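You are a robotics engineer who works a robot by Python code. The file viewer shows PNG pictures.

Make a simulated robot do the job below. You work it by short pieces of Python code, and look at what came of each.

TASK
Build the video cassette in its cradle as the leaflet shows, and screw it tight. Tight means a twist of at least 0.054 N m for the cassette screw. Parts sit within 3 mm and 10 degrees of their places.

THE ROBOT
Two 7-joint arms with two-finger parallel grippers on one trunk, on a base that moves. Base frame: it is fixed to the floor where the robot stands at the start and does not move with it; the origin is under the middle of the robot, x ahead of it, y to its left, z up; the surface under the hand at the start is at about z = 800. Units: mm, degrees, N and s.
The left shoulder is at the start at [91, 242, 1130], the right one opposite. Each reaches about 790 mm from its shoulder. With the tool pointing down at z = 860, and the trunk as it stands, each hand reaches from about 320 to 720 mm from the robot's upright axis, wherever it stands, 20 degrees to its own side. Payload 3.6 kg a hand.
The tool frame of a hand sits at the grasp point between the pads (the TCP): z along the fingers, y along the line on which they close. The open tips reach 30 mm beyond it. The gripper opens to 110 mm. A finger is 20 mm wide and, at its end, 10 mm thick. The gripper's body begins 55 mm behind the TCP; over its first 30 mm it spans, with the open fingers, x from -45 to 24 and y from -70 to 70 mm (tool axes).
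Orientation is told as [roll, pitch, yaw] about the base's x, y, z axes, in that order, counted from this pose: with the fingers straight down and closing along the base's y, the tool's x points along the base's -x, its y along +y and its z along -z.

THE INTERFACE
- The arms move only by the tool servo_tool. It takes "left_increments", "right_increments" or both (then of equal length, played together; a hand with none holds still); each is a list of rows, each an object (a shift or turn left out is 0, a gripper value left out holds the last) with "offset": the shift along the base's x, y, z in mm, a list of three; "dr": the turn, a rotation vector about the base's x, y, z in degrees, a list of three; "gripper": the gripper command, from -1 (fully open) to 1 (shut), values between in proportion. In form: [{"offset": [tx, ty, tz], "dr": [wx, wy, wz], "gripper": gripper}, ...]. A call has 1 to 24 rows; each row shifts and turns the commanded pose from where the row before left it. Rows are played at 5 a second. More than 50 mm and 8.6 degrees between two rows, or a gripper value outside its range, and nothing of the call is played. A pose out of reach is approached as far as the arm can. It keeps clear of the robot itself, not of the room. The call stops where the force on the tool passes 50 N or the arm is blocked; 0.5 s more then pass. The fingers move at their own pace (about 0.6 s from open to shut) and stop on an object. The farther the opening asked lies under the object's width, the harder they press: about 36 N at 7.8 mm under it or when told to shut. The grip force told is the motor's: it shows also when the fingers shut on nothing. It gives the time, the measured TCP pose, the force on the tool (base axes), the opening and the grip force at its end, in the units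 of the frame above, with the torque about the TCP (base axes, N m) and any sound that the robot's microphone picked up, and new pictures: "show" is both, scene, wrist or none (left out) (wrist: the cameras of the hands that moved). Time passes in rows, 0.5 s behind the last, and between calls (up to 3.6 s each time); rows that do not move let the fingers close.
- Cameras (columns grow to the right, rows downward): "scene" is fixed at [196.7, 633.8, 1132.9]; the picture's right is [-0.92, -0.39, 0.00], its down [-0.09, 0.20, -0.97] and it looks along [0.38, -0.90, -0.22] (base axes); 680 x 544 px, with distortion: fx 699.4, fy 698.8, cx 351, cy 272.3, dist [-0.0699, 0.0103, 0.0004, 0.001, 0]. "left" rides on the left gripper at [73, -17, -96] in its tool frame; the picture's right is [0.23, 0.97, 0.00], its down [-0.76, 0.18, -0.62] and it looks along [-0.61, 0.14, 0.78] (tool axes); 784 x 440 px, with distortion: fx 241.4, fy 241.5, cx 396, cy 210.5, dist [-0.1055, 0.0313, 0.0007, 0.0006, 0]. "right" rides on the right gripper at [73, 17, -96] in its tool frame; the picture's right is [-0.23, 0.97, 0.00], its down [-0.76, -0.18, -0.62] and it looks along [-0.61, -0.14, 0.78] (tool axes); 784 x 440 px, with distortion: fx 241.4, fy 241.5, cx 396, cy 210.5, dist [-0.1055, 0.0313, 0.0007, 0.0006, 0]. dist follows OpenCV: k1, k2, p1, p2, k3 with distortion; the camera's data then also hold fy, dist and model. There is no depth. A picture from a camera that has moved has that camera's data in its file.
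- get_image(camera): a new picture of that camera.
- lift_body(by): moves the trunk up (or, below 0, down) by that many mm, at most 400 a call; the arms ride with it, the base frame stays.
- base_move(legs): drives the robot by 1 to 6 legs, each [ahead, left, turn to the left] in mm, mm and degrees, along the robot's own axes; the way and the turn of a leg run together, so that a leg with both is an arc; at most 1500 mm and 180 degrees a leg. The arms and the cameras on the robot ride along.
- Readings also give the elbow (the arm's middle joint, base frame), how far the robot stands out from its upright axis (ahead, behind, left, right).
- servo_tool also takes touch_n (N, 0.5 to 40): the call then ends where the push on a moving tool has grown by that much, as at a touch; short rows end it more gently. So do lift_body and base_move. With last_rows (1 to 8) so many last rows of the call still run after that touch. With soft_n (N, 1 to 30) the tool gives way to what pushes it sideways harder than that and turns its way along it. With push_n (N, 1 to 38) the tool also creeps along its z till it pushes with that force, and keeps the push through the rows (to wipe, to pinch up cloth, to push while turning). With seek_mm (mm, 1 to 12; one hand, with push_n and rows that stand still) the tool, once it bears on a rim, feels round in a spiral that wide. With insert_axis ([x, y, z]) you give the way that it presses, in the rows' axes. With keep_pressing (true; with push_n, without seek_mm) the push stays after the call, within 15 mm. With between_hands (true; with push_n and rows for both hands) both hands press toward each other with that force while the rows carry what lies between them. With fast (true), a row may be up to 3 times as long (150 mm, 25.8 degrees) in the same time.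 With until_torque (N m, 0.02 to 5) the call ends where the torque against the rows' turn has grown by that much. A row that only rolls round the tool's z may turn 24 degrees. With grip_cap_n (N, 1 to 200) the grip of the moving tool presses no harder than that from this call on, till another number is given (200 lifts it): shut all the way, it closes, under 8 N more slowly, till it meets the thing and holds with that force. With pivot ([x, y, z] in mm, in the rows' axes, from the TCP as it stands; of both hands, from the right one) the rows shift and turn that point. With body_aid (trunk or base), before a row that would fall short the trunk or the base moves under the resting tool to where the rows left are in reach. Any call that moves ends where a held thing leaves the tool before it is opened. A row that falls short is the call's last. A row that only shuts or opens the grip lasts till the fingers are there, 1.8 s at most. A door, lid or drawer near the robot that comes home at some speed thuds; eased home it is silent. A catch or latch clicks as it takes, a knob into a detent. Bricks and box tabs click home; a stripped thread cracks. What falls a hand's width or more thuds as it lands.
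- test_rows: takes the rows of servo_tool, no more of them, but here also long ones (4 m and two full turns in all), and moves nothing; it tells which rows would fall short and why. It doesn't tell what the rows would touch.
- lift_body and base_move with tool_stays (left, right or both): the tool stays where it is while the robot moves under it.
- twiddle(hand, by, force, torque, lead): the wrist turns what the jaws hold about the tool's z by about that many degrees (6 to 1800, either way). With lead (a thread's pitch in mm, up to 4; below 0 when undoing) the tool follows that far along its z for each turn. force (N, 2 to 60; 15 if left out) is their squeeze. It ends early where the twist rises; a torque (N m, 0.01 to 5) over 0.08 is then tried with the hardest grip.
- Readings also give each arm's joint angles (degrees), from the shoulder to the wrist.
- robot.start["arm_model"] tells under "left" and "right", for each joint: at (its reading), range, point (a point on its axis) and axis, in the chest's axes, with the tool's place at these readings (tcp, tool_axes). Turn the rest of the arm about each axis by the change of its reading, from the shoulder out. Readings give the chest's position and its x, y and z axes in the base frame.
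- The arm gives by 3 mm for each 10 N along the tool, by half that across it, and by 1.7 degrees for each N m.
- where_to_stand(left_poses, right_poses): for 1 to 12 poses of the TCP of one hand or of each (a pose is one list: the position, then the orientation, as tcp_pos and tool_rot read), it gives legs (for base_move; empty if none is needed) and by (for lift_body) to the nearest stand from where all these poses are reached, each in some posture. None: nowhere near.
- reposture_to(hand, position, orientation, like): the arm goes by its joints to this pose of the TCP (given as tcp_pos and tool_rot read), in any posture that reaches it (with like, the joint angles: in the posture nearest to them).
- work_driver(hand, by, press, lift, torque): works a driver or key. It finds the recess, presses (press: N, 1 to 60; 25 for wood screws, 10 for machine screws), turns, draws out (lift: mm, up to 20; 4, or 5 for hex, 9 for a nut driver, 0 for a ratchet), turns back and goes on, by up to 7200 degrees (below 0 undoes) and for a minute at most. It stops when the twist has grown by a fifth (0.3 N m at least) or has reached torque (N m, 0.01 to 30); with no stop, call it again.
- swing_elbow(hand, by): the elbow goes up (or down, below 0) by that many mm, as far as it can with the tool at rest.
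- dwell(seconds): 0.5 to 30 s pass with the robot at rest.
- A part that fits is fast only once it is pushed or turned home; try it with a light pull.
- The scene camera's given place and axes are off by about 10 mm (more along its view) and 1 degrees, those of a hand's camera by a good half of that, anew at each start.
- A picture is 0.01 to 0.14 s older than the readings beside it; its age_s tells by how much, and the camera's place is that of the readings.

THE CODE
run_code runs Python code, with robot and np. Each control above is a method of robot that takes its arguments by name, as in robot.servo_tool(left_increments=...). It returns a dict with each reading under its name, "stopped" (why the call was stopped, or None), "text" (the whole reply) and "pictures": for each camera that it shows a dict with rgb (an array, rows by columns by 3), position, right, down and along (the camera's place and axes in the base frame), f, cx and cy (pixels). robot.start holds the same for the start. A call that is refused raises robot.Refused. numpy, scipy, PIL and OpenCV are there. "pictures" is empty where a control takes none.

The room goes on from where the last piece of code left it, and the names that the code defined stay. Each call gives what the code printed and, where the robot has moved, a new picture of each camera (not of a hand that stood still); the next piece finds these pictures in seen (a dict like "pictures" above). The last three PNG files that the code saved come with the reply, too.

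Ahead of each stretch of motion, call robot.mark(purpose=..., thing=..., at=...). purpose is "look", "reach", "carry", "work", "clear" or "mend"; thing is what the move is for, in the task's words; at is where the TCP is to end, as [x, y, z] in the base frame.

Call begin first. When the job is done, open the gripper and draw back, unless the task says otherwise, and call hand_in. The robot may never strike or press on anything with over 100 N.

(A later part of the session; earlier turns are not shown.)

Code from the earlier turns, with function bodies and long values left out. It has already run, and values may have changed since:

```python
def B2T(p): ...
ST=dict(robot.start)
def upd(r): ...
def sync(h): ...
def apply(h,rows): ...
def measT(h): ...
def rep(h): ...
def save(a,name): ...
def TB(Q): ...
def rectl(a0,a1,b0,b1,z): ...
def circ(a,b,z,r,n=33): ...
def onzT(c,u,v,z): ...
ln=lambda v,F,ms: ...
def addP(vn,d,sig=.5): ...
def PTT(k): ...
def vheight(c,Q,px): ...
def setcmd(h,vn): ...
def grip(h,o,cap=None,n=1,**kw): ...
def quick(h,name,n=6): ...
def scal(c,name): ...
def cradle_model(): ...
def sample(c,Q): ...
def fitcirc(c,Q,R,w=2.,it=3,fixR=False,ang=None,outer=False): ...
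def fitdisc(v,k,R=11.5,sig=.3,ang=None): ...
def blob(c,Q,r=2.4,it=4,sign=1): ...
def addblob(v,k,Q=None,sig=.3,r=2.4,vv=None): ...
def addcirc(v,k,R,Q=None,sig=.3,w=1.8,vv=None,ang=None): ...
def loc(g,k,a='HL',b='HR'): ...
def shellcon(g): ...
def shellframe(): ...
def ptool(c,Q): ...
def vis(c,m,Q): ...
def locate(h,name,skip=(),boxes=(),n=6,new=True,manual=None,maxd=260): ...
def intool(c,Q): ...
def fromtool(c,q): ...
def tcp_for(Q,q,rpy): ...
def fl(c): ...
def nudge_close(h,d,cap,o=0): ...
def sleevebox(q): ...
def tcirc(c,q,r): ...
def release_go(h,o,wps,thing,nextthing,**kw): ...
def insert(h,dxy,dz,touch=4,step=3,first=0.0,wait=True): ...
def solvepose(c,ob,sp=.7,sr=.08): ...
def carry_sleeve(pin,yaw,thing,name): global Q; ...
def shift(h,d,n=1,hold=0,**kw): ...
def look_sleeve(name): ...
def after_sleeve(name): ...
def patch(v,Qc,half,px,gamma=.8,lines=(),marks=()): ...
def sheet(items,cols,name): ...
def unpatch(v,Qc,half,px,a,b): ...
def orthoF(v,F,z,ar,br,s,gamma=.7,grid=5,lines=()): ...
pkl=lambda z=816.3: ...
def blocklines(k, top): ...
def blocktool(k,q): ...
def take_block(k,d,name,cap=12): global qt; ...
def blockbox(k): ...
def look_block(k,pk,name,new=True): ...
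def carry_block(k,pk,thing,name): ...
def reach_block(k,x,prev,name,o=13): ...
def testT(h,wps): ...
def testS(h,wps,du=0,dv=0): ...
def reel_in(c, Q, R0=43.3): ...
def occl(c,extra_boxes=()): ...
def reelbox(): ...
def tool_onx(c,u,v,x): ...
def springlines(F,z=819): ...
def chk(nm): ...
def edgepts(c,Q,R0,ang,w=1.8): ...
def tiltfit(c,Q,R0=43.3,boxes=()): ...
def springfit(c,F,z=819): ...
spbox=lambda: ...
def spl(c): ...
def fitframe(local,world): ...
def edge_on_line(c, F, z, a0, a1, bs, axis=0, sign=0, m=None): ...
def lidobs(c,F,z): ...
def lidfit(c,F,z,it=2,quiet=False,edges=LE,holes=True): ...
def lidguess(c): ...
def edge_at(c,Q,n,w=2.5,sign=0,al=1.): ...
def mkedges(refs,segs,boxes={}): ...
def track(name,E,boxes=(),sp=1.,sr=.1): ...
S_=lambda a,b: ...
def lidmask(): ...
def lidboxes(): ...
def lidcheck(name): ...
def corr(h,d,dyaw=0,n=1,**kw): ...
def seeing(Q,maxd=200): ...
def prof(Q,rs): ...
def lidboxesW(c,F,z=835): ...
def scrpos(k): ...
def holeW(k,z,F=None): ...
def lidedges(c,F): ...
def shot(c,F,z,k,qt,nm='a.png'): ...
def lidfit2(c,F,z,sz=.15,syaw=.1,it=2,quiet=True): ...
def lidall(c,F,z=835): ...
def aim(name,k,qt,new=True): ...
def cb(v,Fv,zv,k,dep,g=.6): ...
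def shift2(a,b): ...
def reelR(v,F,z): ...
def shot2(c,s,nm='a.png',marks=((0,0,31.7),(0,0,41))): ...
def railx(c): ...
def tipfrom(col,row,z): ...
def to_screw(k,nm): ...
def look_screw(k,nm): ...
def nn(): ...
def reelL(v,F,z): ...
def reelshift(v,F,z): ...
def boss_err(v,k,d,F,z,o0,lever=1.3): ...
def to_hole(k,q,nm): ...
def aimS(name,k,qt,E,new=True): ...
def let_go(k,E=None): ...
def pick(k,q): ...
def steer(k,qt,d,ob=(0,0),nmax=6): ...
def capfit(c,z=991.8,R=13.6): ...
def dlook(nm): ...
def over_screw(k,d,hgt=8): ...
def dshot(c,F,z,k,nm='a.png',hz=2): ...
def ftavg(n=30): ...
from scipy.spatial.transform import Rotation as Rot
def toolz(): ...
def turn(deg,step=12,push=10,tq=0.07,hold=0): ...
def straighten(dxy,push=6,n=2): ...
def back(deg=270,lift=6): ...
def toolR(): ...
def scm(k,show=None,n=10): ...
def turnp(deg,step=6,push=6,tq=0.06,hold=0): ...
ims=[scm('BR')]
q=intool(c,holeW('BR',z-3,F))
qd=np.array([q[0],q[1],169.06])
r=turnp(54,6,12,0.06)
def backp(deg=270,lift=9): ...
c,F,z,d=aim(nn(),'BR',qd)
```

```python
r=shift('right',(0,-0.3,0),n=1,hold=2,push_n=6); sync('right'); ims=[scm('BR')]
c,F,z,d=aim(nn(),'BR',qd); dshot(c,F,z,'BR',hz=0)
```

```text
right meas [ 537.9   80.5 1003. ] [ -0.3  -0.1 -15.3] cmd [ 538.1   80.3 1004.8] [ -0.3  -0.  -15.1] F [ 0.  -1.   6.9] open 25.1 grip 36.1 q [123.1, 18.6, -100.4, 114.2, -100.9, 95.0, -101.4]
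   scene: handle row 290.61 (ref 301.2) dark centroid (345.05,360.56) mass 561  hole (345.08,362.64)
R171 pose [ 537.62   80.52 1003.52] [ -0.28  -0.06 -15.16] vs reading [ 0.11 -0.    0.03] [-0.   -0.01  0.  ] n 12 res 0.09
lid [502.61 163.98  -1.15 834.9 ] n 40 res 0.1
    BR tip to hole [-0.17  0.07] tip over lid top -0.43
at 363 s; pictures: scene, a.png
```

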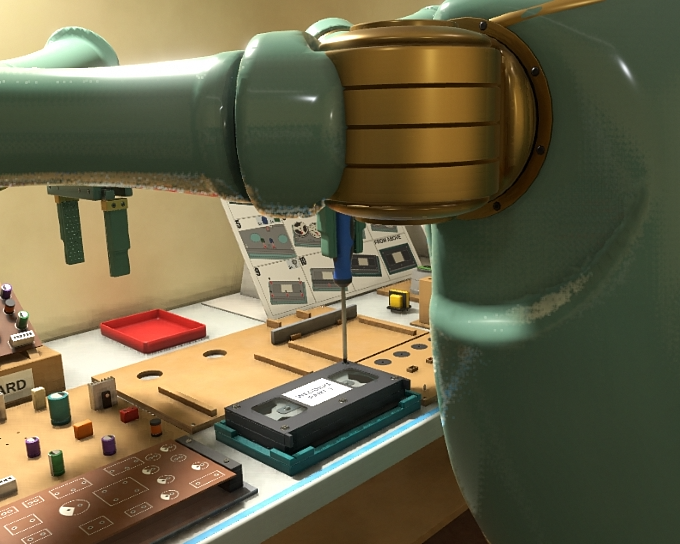

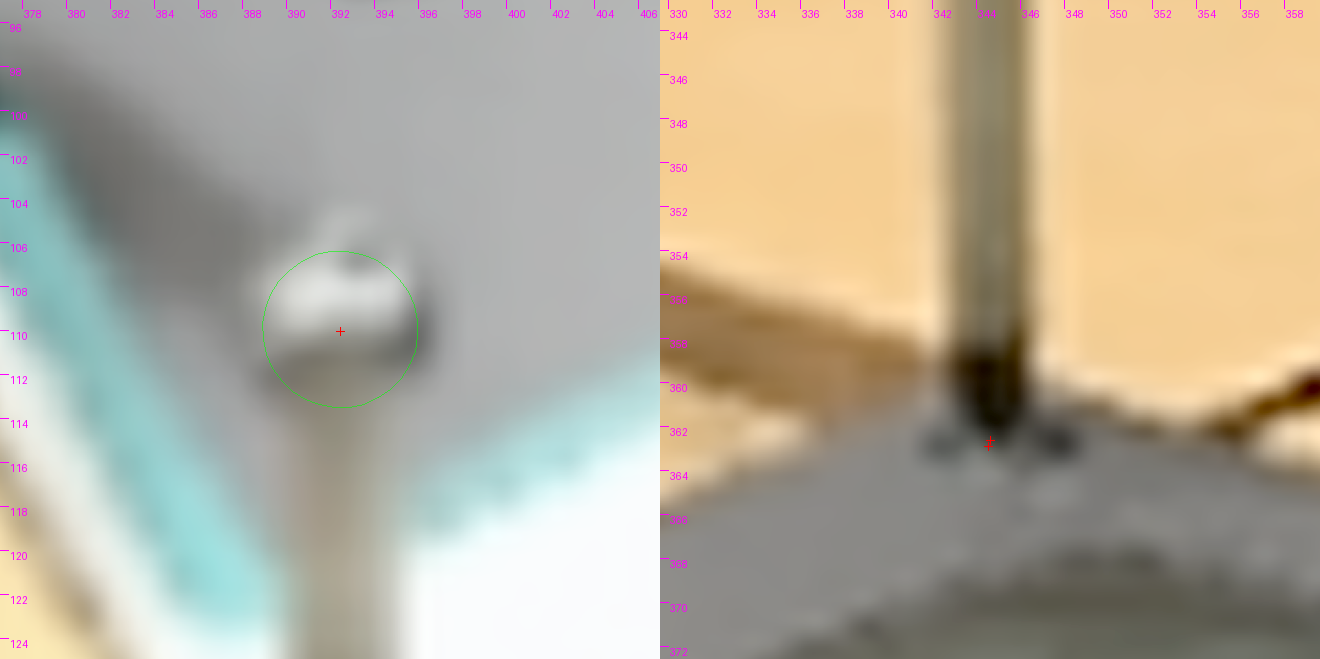

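```python
for i in range(2):
    r=turnp(132,6,10,0.06); ims.append(scm('BR'))
    if r['stopped'] or 'stopped in' in r['text']: print(r['text'][:600]); break
c,F,z,d=aim(nn(),'BR',qd); dshot(c,F,z,'BR',hz=0)
```

```text
J7 -101.4 -> 27.3 dt 5.0 pose [ 540.9   77.6 1003.9] [  -0.4   -0.3 -147.1] F [-0.3 -0.7  7.1] T [0.17, 0.04, -0.01]
   scene: handle row 290.45 (ref 301.2) dark centroid (345.56,360.66) mass 545  hole (345.08,362.64)
J7 27.3 -> 153.7 dt 4.9 pose [ 536.4   77.1 1002.1] [-0.3 -0.5 80.8] F [ 0.2  0.7 10.9] T [0.17, -0.09, -0.01]
   scene: handle row 290.66 (ref 301.2) dark centroid (345.40,361.23) mass 620  hole (345.08,362.64)
R172 pose [ 536.24   76.82 1002.12] [-0.22 -0.42 80.86] vs reading [-0.2  -0.36 -0.27] [-0.04  0.02  0.01] n 7 res 0.2
lid [502.41 163.85  -1.03 834.8 ] n 21 res 0.17
    BR tip to hole [ 0.76 -0.46] tip over lid top -1.72
at 373 s; pictures: scene, right, a.png
```

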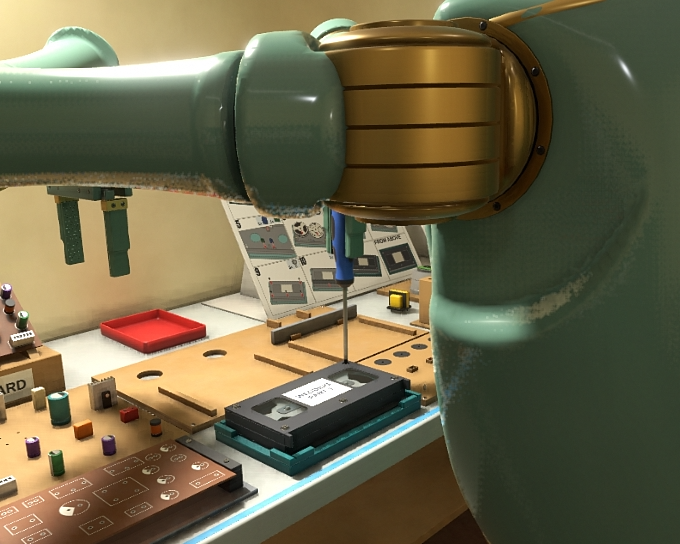

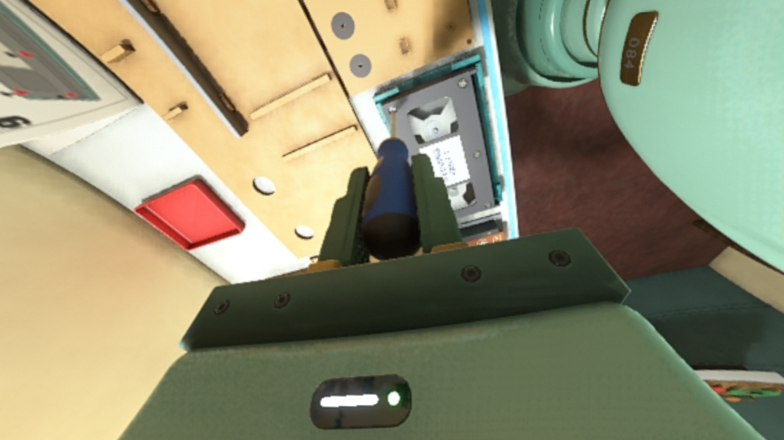

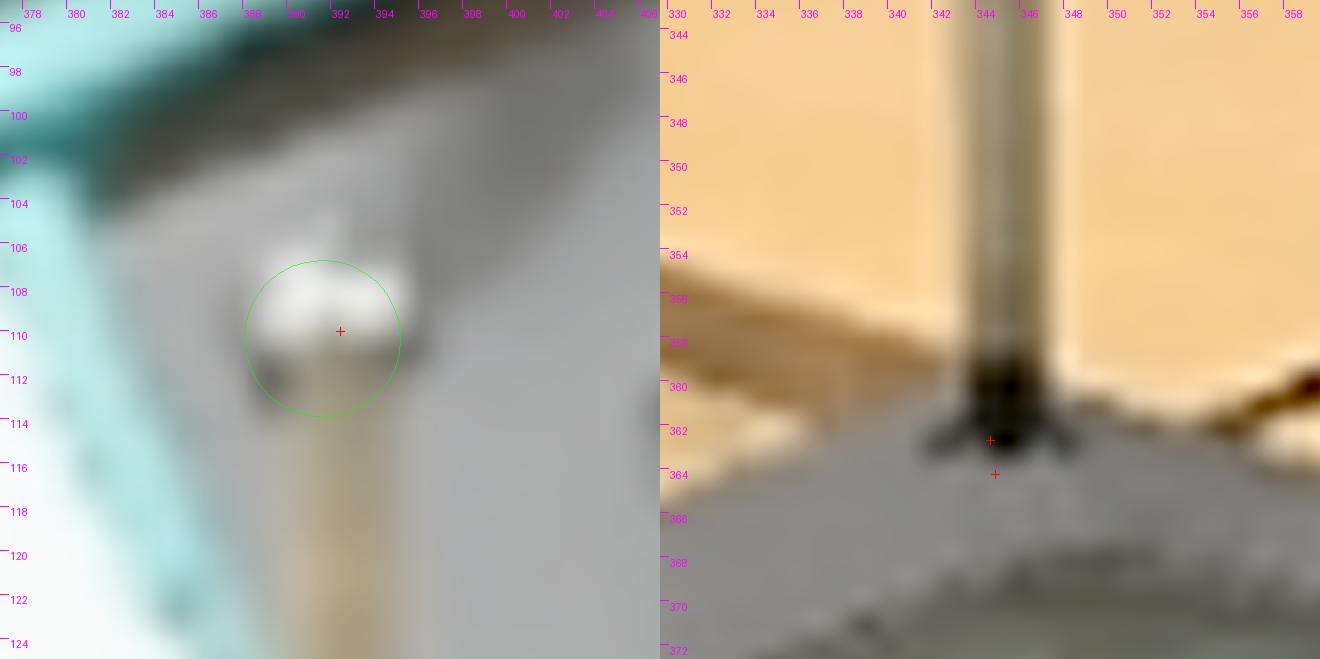

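```python
def backp(deg=300,lift=8,d=(0,0),upright=True):
    n=int(np.ceil(deg/23.)); a=toolz(); R0=toolR(); q=np.array(qd); Rn=Rot.from_rotvec(np.radians(-a*deg)).as_matrix()@R0
    ax=Rn@(q-np.array([0,0,10.])); ax/=np.linalg.norm(ax); w=np.cross(ax,[0,0,-1.]) if upright else np.zeros(3)
    Rf=Rot.from_rotvec(w).as_matrix()@Rn; dp=R0@q-Rf@q+TB(np.array([d[0],d[1],0.]))
    rows=[{'offset':[0,0,lift/2]}]*2+[{'dr':[float(x) for x in -a*deg/n]}]*n+[{'offset':[float(dp[0]),float(dp[1]),0],'dr':[float(x) for x in np.degrees(w)]}]
    r=upd(robot.servo_tool(right_increments=rows)); sync('right')
    if r['stopped']: print('STOPPED',r['stopped'])
    rep('right'); return r
backp(305,8,d[:2]); scm('BR')
c,F,z,d=aim(nn(),'BR',qd); dshot(c,F,z,'BR',hz=0)
```

```text
right meas [ 538.1   79.  1004.8] [ 0.3  0.8 26. ] cmd [ 538.1   79.  1004.8] [ 0.3  0.8 26. ] F [ 0.3  0.2 -0.9] open 25.1 grip 35.6 q [125.3, 18.7, -102.3, 114.2, -97.5, 92.5, -142.8]
   scene: handle row 290.68 (ref 301.2) dark centroid (346.10,359.56) mass 602  hole (345.08,362.64)
R173 pose [ 537.79   78.52 1005.05] [ 0.27  0.83 26.01] vs reading [ 0.14 -0.22 -0.16] [-0.02 -0.01 -0.01] n 11 res 0.12
lid [502.71 163.55  -1.24 834.51] n 57 res 0.2
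    BR tip to hole [1.84 0.06] tip over lid top 1.48
at 377 s; pictures: scene, right, a.png
```

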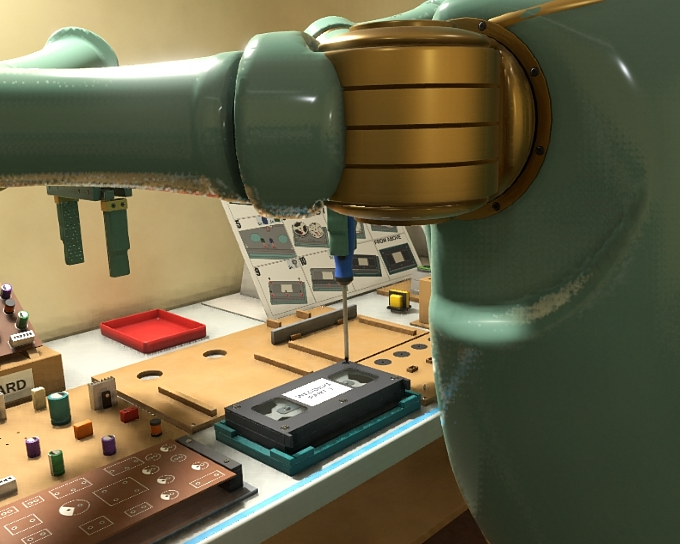

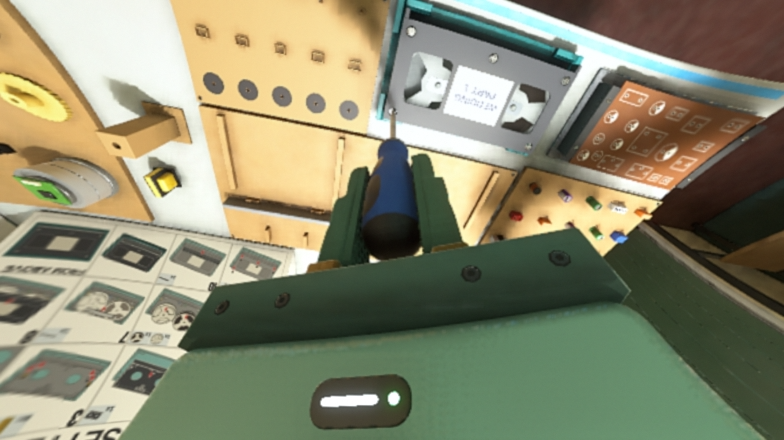

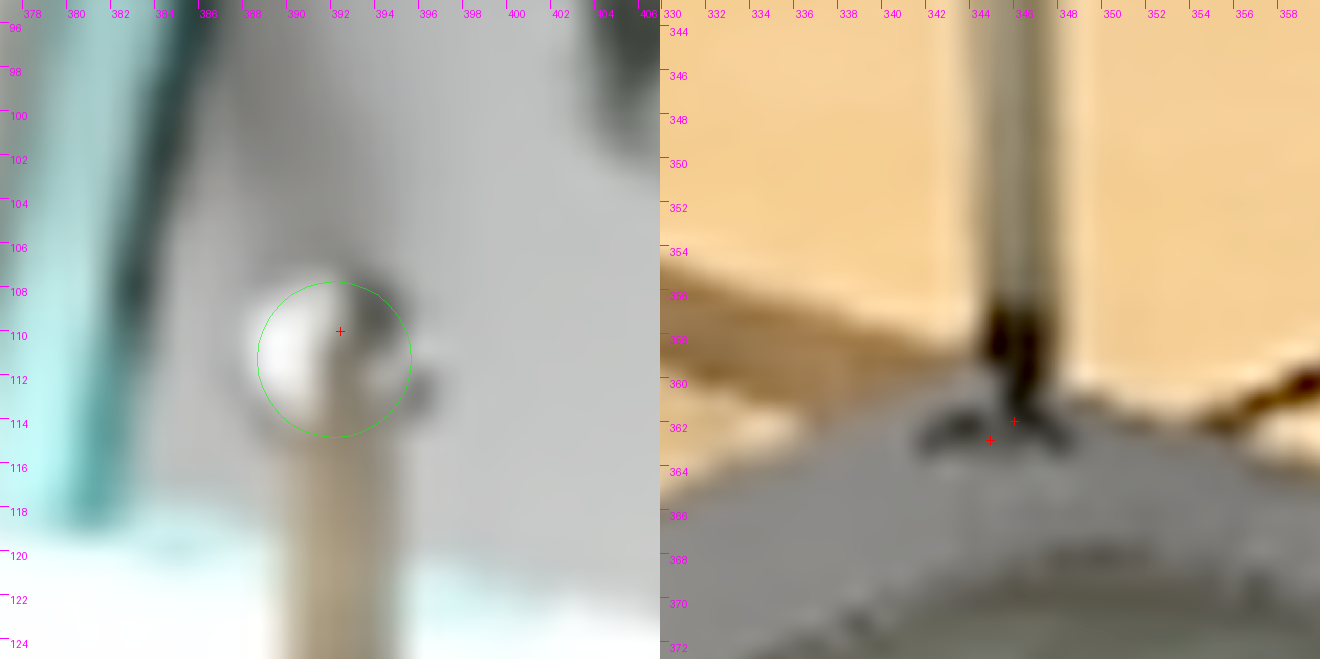

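```python
def land(dxy,push=5):
    if np.hypot(*dxy)>0.35: shift('right',(dxy[0],dxy[1],0),n=1)
    r=shift('right',(0,0,0),n=1,hold=1,push_n=push); sync('right'); return r
land((1.6,0.2)); scm('BR')
c,F,z,d=aim(nn(),'BR',qd); dshot(c,F,z,'BR',hz=0)
```

```text
right meas [ 540.    78.  1006.8] [ 0.3  0.8 25.7] cmd [ 539.4   78.7 1005. ] [ 0.3  0.8 26. ] F [ 0.8  0.6 -0.5] open 25.1 grip 35.9 q [125.3, 18.7, -102.4, 113.6, -97.4, 92.6, -143.2]
right meas [ 539.9   78.  1003.4] [ 0.3  0.8 25.7] cmd [ 539.4   78.7 1005. ] [ 0.3  0.8 26. ] F [-0.5  0.3 -0.4] open 25.1 grip 36.3 q [125.0, 18.6, -102.6, 113.7, -97.7, 92.3, -142.9]
   scene: handle row 290.43 (ref 301.2) dark centroid (344.96,360.64) mass 531  hole (345.08,362.64)
R174 pose [ 540.16   78.43 1003.05] [ 0.3   0.85 25.77] vs reading [ 0.15  0.01 -0.23] [-0.01 -0.01 -0.  ] n 12 res 0.25
lid [502.65 163.03  -1.18 834.58] n 57 res 0.19
    BR tip to hole [-0.41 -0.38] tip over lid top -0.59
at 378 s; pictures: scene, a.png
```

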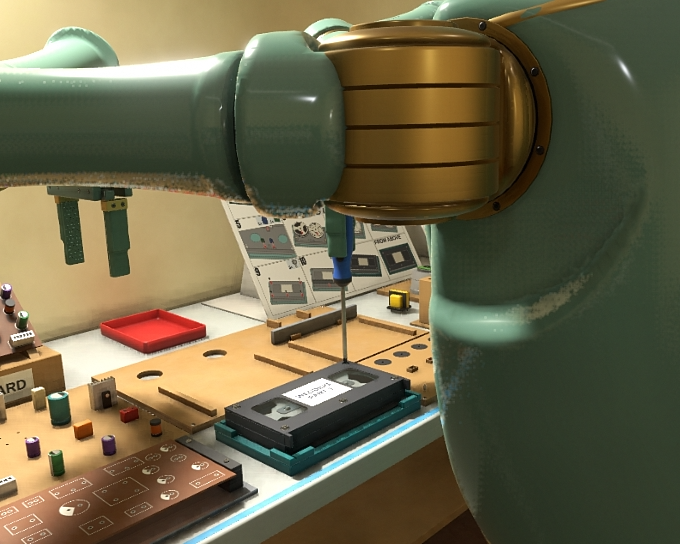

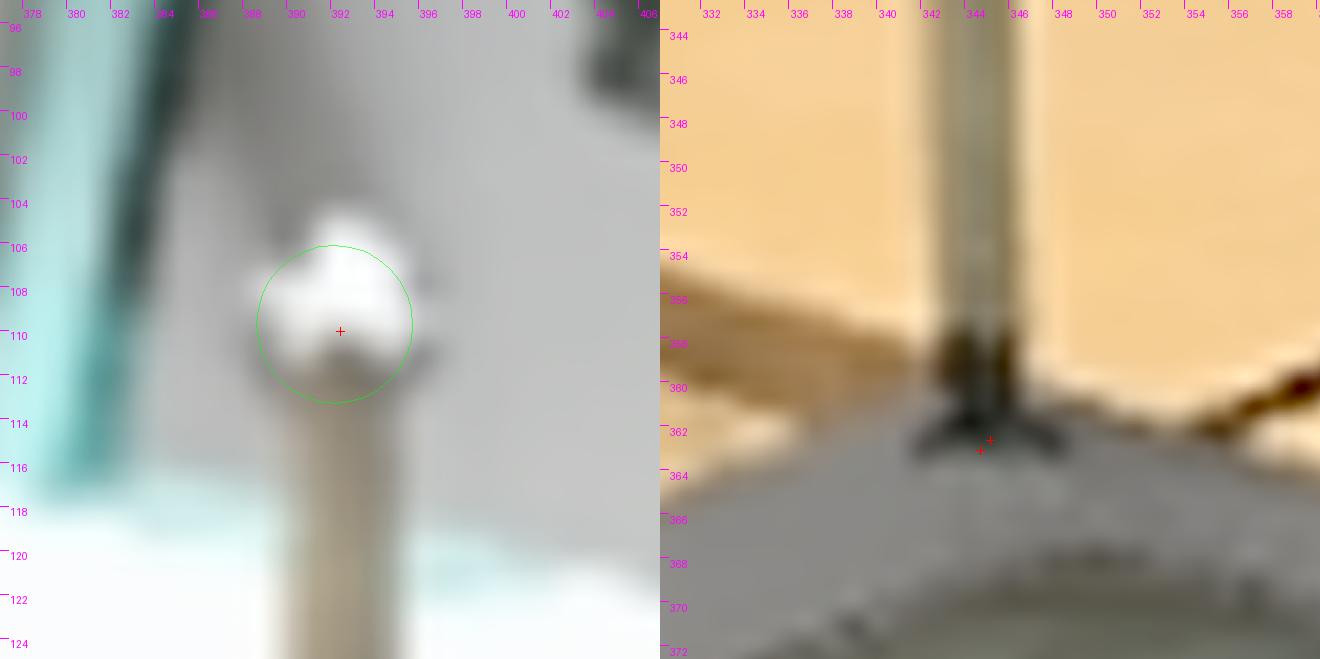

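```python
def turnp(deg,step=6,push=6,tq=0.06,hold=0,pre=0):
    n=int(round(abs(deg)/step)); rows=[{}]*pre+[{'dr':[0,0,float(-deg/n)]}]*n+[{}]*hold; kw={}
    if tq: kw['until_torque']=tq
    y0=ST['right_joint angles'][6]; t0=ST['time']
    r=upd(robot.servo_tool(right_increments=rows,push_n=push,pivot=[float(x) for x in toolR()@np.array(qd)],**kw))
    for l in r['text'].split('\n'):
        if not l.startswith(('time','left','right_','right j','trunk','robot x','stands','chest')): print('  >>',l)
    if r['stopped']: print('STOPPED',r['stopped'])
    sync('right'); p,rr=measT('right')
    print('J7',y0,'->',ST['right_joint angles'][6],'dt',round(ST['time']-t0,1),'pose',p.round(1),rr.round(1),'F',B2T(ST['right_ft_force']).round(1),'T',ST['right_torque'],'open',ST['right_opening']); return r
for i in range(2):
    r=turnp(132 if i==0 else 144,6,10,0.06,pre=2 if i==0 else 0); scm('BR')
    if r['stopped'] or 'stopped in' in r['text']: break
c,F,z,d=aim(nn(),'BR',qd); dshot(c,F,z,'BR',hz=0)
```

```text
J7 -142.9 -> -10.9 dt 8.1 pose [ 537.7   76.8 1003.4] [   0.5    1.1 -106.1] F [-0.3  0.4 11.4] T [-0.04, 0.08, 0.03] open 25.1
   scene: handle row 290.50 (ref 301.2) dark centroid (344.67,361.03) mass 650  hole (345.08,362.64)
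J7 -10.9 -> 126.5 dt 5.3 pose [ 538.9   80.3 1003.3] [  0.3   0.8 110.1] F [-0.5 -0.5  7.6] T [-0.01, 0.03, 0.04] open 25.1
   scene: handle row 290.61 (ref 301.2) dark centroid (344.44,361.14) mass 600  hole (345.08,362.64)
R175 pose [ 539.25   79.52 1002.94] [  0.32   0.76 110.11] vs reading [-0.02  0.   -0.  ] [-0.    0.    0.01] n 7 res 0.17
lid [501.9  162.95  -1.12 834.92] n 5 res 0.06
    BR tip to hole [-1.22 -0.75] tip over lid top -1.04
at 392 s; pictures: scene, right, a.png
```

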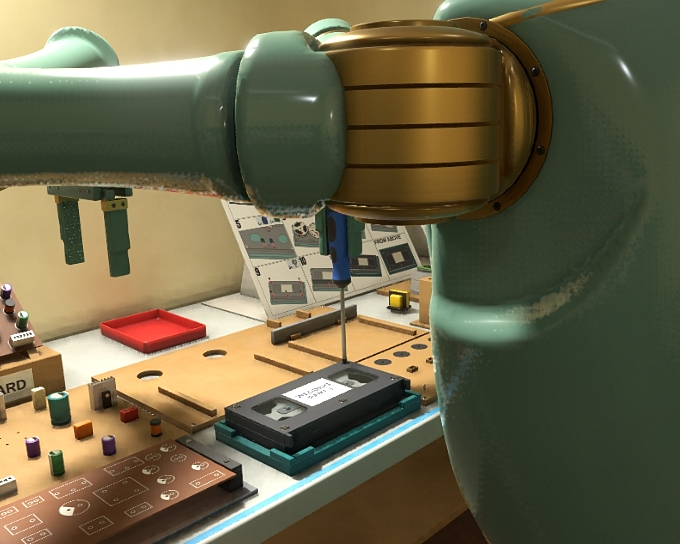

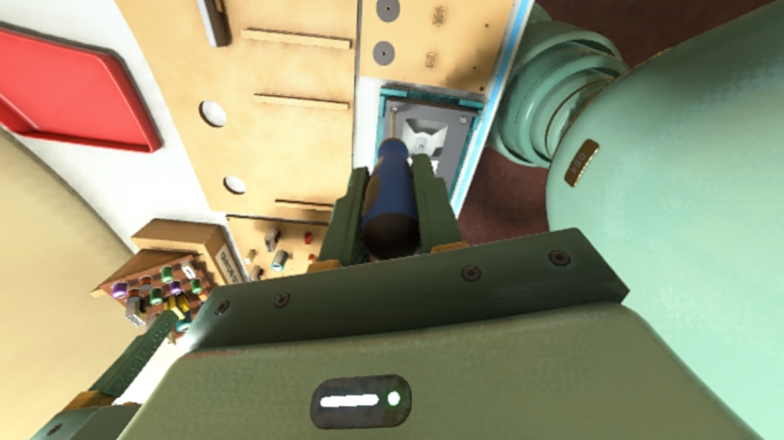

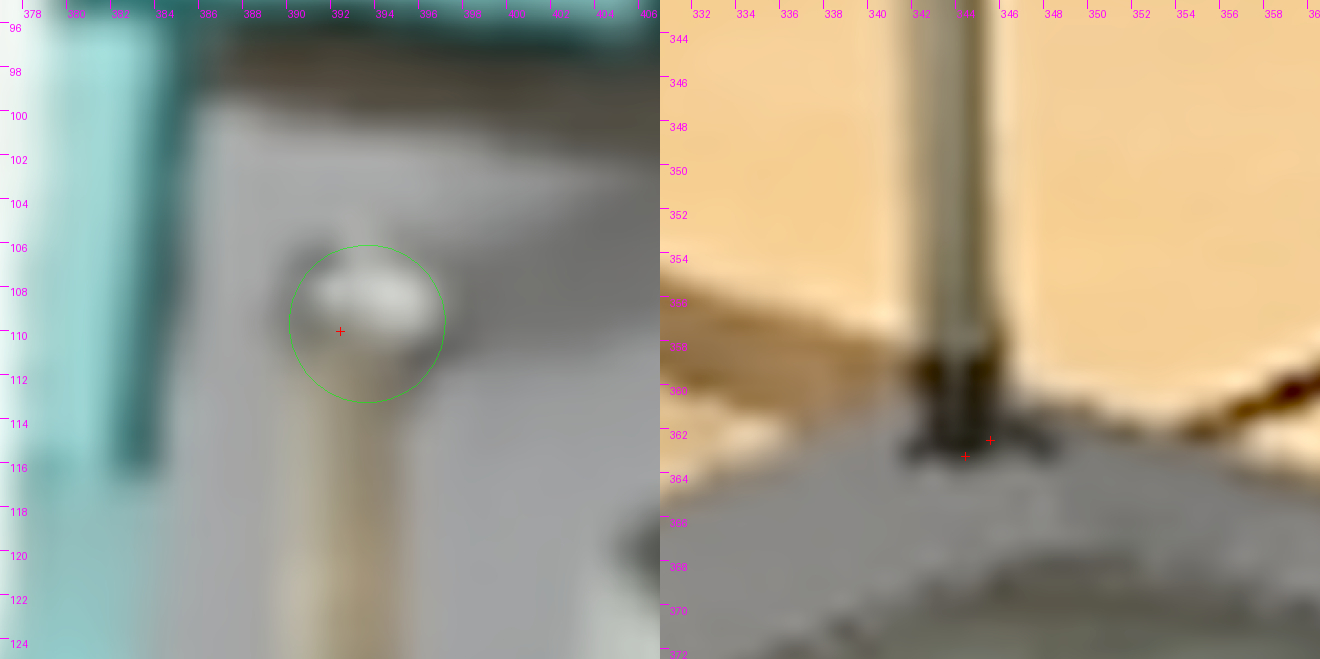

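```python
backp(280,7,d[:2]); scm('BR')
c,F,z,d=aim(nn(),'BR',qd); dshot(c,F,z,'BR',hz=-1)
```

```text
right meas [ 538.9   77.4 1005.1] [ 0.3  0.7 30.1] cmd [ 538.9   77.4 1005.1] [ 0.3  0.7 30.1] F [-0.1  0.8 -0.1] open 25.1 grip 35.8 q [125.6, 18.7, -102.7, 114.1, -97.2, 92.0, -146.9]
   scene: handle row 290.82 (ref 301.2) dark centroid (345.20,359.88) mass 490  hole (345.08,362.64)
R176 pose [ 538.66   77.83 1005.66] [ 0.3   0.71 30.07] vs reading [-0.07 -0.24 -0.14] [-0.02  0.01  0.01] n 10 res 0.08
lid [502.72 163.34  -1.12 834.56] n 58 res 0.19
    BR tip to hole [0.88 0.44] tip over lid top 2.04
at 395 s; pictures: scene, right, a.png
```

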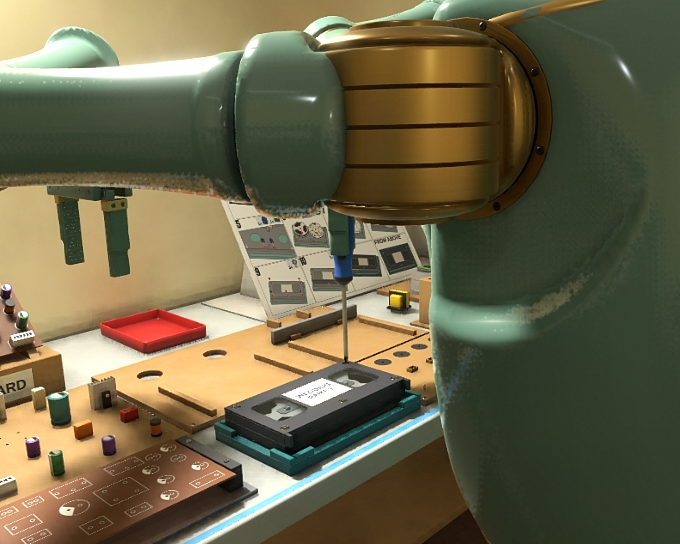

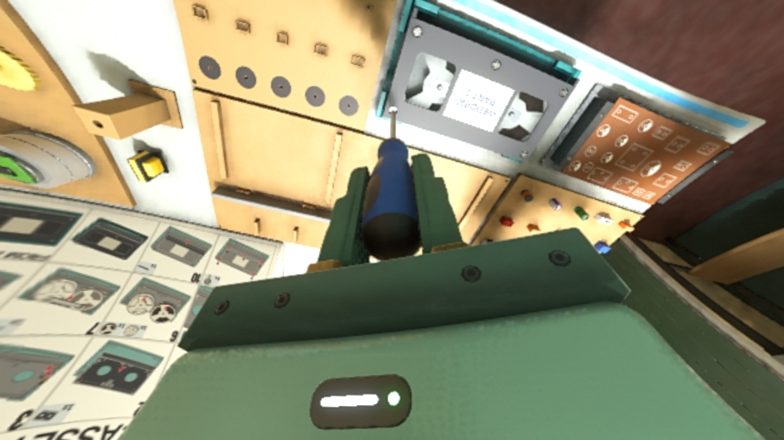

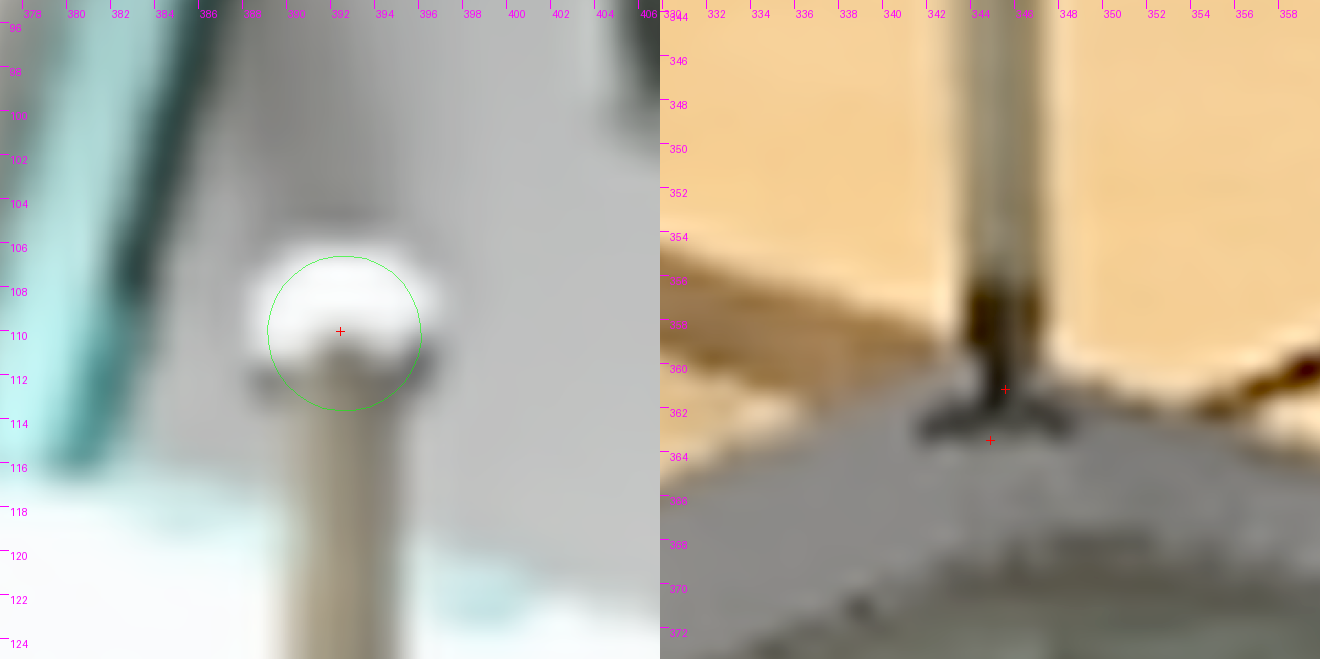

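```python
r=shift('right',(0.3,0.3,0),n=1,hold=3,push_n=5); sync('right'); scm('BR')
c,F,z,d=aim(nn(),'BR',qd); dshot(c,F,z,'BR',hz=-1)
```

```text
right meas [ 539.1   79.8 1002.5] [ 0.3  0.6 30. ] cmd [ 539.    78.1 1005.7] [ 0.3  0.7 30.1] F [ 0.3 -0.1  5.8] open 25.1 grip 35.8 q [125.2, 18.6, -102.9, 114.1, -97.6, 91.6, -146.5]
   scene: handle row 290.62 (ref 301.2) dark centroid (344.94,361.34) mass 609  hole (345.08,362.64)
R177 pose [ 538.97   78.85 1002.33] [ 0.34  0.52 30.  ] vs reading [ 0.28 -0.09  0.04] [-0.01 -0.02 -0.01] n 9 res 0.07
lid [502.51 163.77  -1.16 834.59] n 57 res 0.17
    BR tip to hole [-0.14 -0.55] tip over lid top -1.33
at 396 s; pictures: scene, a.png
```

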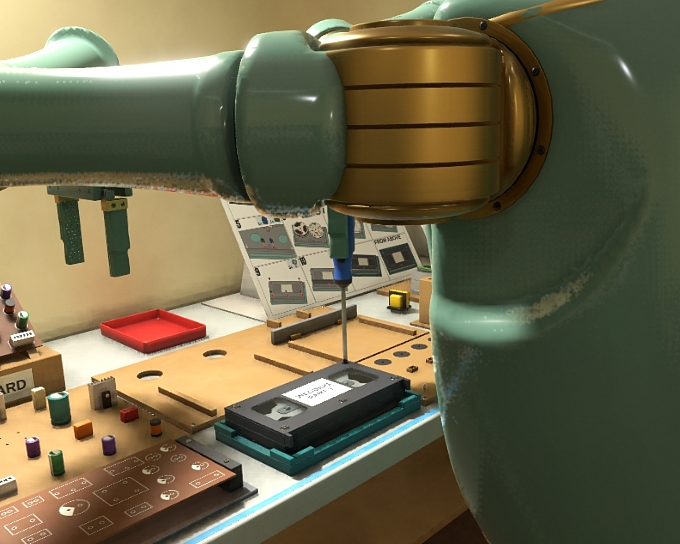

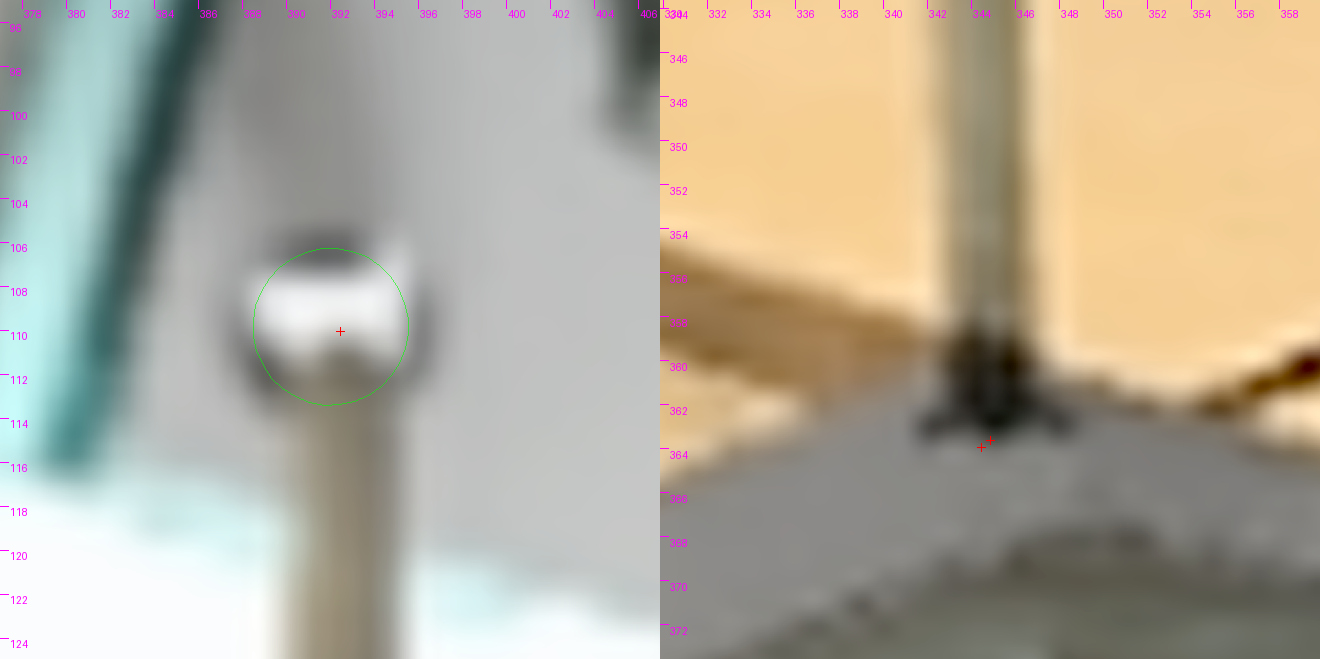

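```python
def turnp(deg,step=6,push=6,tq=0.06,hold=0,pre=0,dxy=(0,0)):
    n=int(round(abs(deg)/step)); o=[float(x) for x in TB(np.array([dxy[0],dxy[1],0.]))/min(n,6)]
    rows=[{}]*pre+[dict({'dr':[0,0,float(-deg/n)]},**({'offset':o} if i<6 else {})) for i in range(n)]+[{}]*hold; kw={}
    if tq: kw['until_torque']=tq
    y0=ST['right_joint angles'][6]; t0=ST['time']
    r=upd(robot.servo_tool(right_increments=rows,push_n=push,pivot=[float(x) for x in toolR()@np.array(qd)],**kw))
    for l in r['text'].split('\n'):
        if not l.startswith(('time','left','right_','right j','trunk','robot x','stands','chest')): print('  >>',l)
    if r['stopped']: print('STOPPED',r['stopped'])
    sync('right'); p,rr=measT('right')
    print('J7',y0,'->',ST['right_joint angles'][6],'dt',round(ST['time']-t0,1),'pose',p.round(1),rr.round(1),'F',B2T(ST['right_ft_force']).round(1),'T',ST['right_torque'],'open',ST['right_opening']); return r
r=turnp(60,5,6,0.06,dxy=(0.3,-0.8)); scm('BR')
c,F,z,d=aim(nn(),'BR',qd); dshot(c,F,z,'BR',hz=-1)
```

```text
>> stopped in row 9 (right hand): the torque grew by the amount asked; the commanded pose is now the measured one
STOPPED stopped in row 9 (right hand): the torque grew by the amount asked; the commanded pose is now the measured one
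J7 -146.5 -> -105.9 dt 3.3 pose [538.6  78.2 999.7] [  0.3   1.  -11.2] F [-0.4  0.7 -0.6] T [0.03, 0.02, 0.07] open 25.1
   scene: handle row 291.03 (ref 301.2) dark centroid (345.28,362.18) mass 442  hole (345.08,362.64)
R178 pose [539.49  77.53 999.95] [  0.22   0.96 -11.16] vs reading [ 0.56 -0.01  0.15] [-0.01 -0.03  0.  ] n 12 res 0.16
lid [502.64 163.28  -1.08 834.78] n 43 res 0.11
    BR tip to hole [0.67 0.28] tip over lid top -3.9
at 400 s; pictures: scene, right, a.png
```

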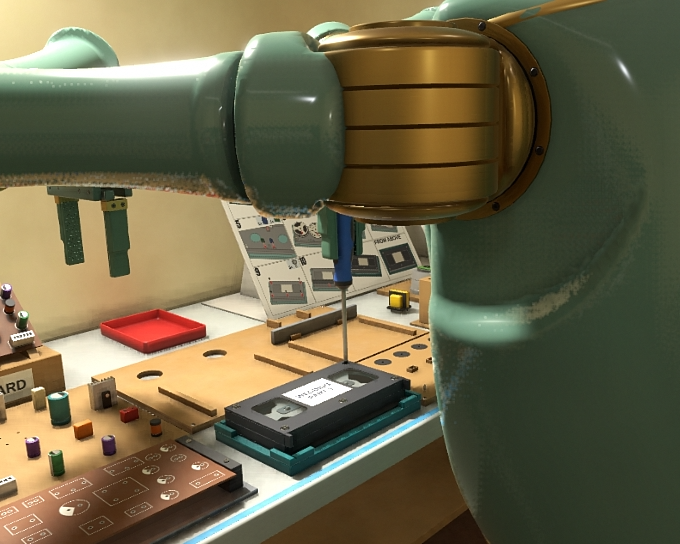

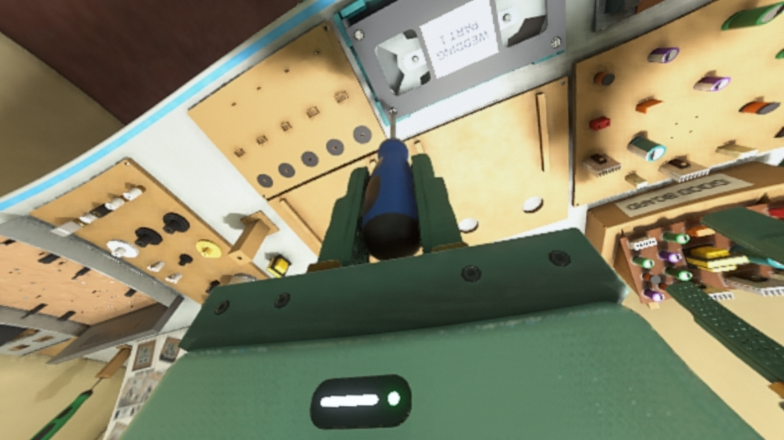

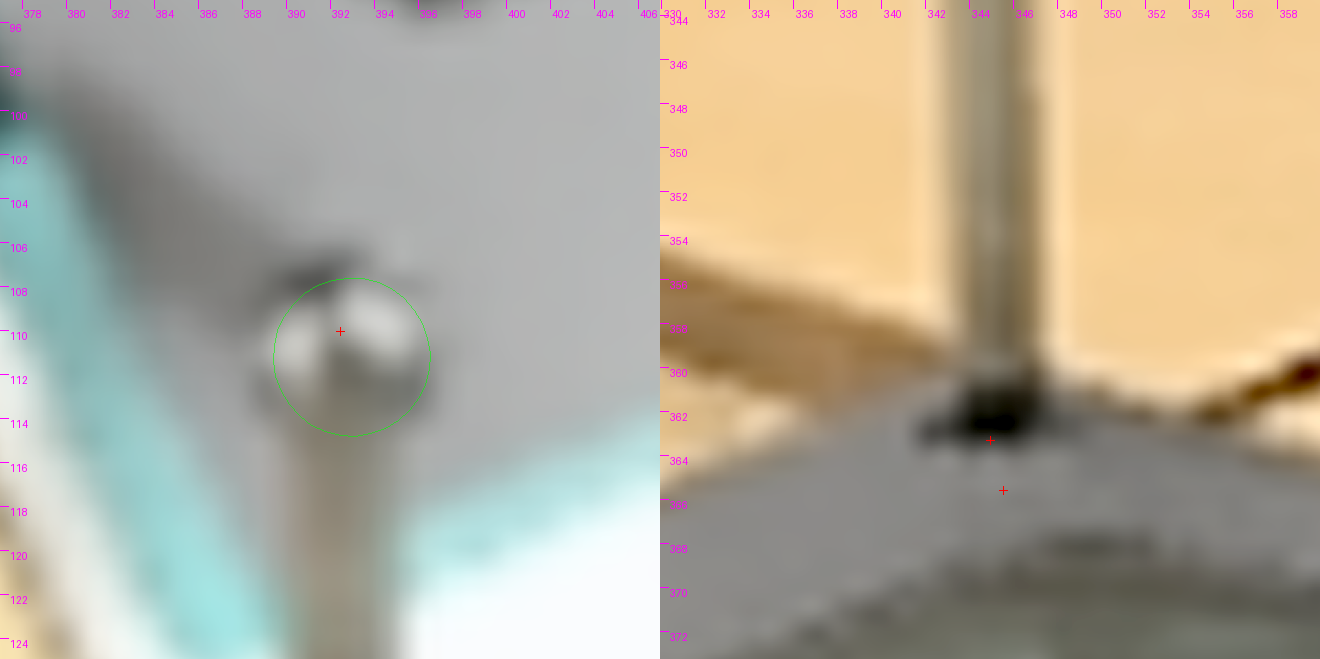

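```python
def twist(n=6):
    T=[]
    for i in range(n):
        r=upd(robot.dwell(seconds=0.5)); T.append(r['right_torque'])
    T=np.array(T); print('twist',T[:,2],'mean',T.mean(0).round(3),'F',r.get('right_mean force'),'t',ST['time']); return r
r=twist(6); print(r['text'])
```

```text
twist [ 0.07  0.04  0.07 -0.01  0.02  0.05] mean [0.055 0.04  0.04 ] F [-0.03, 0.26, -0.29] t 402.7
time: 402.7
left_tcp_pos: [781.8, 47.2, 999.8]
left_tool_rot: [0.1, -0.2, -108.5]
left_ft_force: [0.2, 0.1, 1.0]
left_mean force: [-0.29, 0.03, -0.13]
left_torque: [-0.02, -0.03, -0.03]
left_opening: 94.3
left_finger_force: 0.0
left_joint angles: [101.2, 30.5, -78.9, 79.6, 132.0, -125.4, 2.8]
left_elbow: [641.3, 297.7, 1139.6]
right_tcp_pos: [535.9, -94.9, 1000.0]
right_tool_rot: [0.3, 1.0, -29.5]
right_ft_force: [0.3, 0.0, -0.7]
right_mean force: [-0.03, 0.26, -0.29]
right_torque: [0.05, 0.05, 0.05]
right_opening: 25.1
right_finger_force: 35.6
right_joint angles: [123.4, 19.2, -101.4, 114.2, -99.3, 93.2, -105.9]
right_elbow: [428.5, -359.9, 1239.5]
trunk travel left (down, up): [-249.0, 514.0]
robot x, y, heading: [175.9, 59.9, -18.5]
stands out: [645.0, 281.0, 448.0, 377.0]
chest position: [239.7, 36.3, 1135.9]
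chest axes: [[0.9306, -0.3079, -0.1978], [0.3141, 0.9494, -0.0001], [0.1878, -0.062, 0.9802]]
at 403 s; pictures: scene
```

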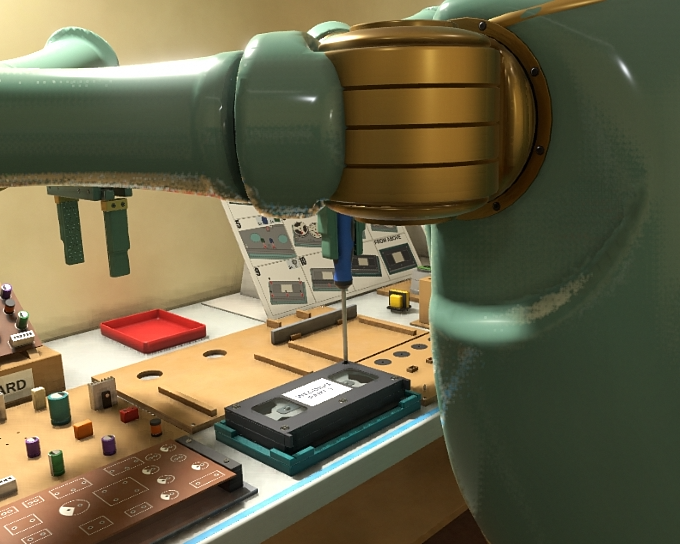

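```python
r=turnp(27,1.5,10,0.03,pre=3)
r=twist(6)
```

```text
>> stopped in row 5 (right hand): the torque grew by the amount asked; the commanded pose is now the measured one
STOPPED stopped in row 5 (right hand): the torque grew by the amount asked; the commanded pose is now the measured one
J7 -105.9 -> -105.8 dt 1.5 pose [ 540.9   78.5 1001.1] [  0.    1.2 -11.6] F [ 0.7 -0.5 -1.8] T [0.05, 0.03, 0.04] open 25.1
twist [0.01 0.01 0.   0.03 0.06 0.02] mean [0.017 0.027 0.022] F [0.0, 0.17, -0.84] t 407.3
at 407 s; pictures: scene
```

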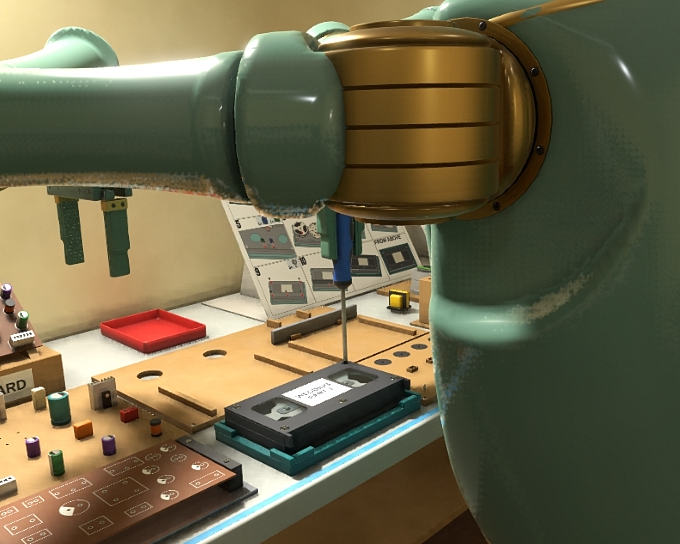

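```python
r=turnp(2,1,8,0.09,pre=2,hold=1)
r=twist(8)
```

```text
J7 -105.8 -> -103.6 dt 1.2 pose [ 538.7   77.5 1000.9] [  0.5   0.8 -13.4] F [-0.  -0.5  4.6] T [0.02, 0.01, 0.07] open 25.1
twist [0.07 0.05 0.03 0.03 0.02 0.04 0.04 0.02] mean [ 0.006 -0.012  0.038] F [0.02, -0.1, 5.74] t 412.6
at 413 s; pictures: scene
```

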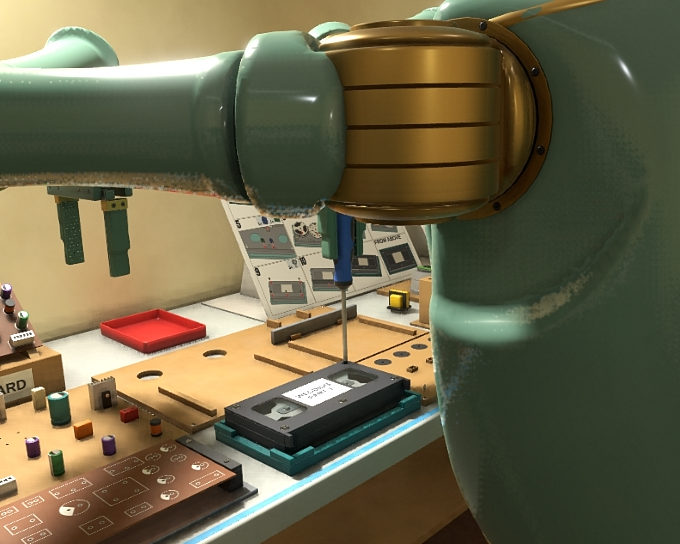

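```python
r=turnp(30,1.5,10,0.05,pre=2)
r=twist(2)
```

```text
>> stopped in row 11 (right hand): the torque grew by the amount asked; the commanded pose is now the measured one
STOPPED stopped in row 11 (right hand): the torque grew by the amount asked; the commanded pose is now the measured one
J7 -103.6 -> -92.7 dt 5.0 pose [538.8  79.  999.2] [ -0.3   0.9 -24.4] F [-0.6 -0.2 -2.7] T [-0.03, 0.04, 0.05] open 25.1
twist [0.02 0.02] mean [0.05  0.035 0.02 ] F [-0.48, 0.01, -1.36] t 418.7
at 419 s; pictures: scene, right
```

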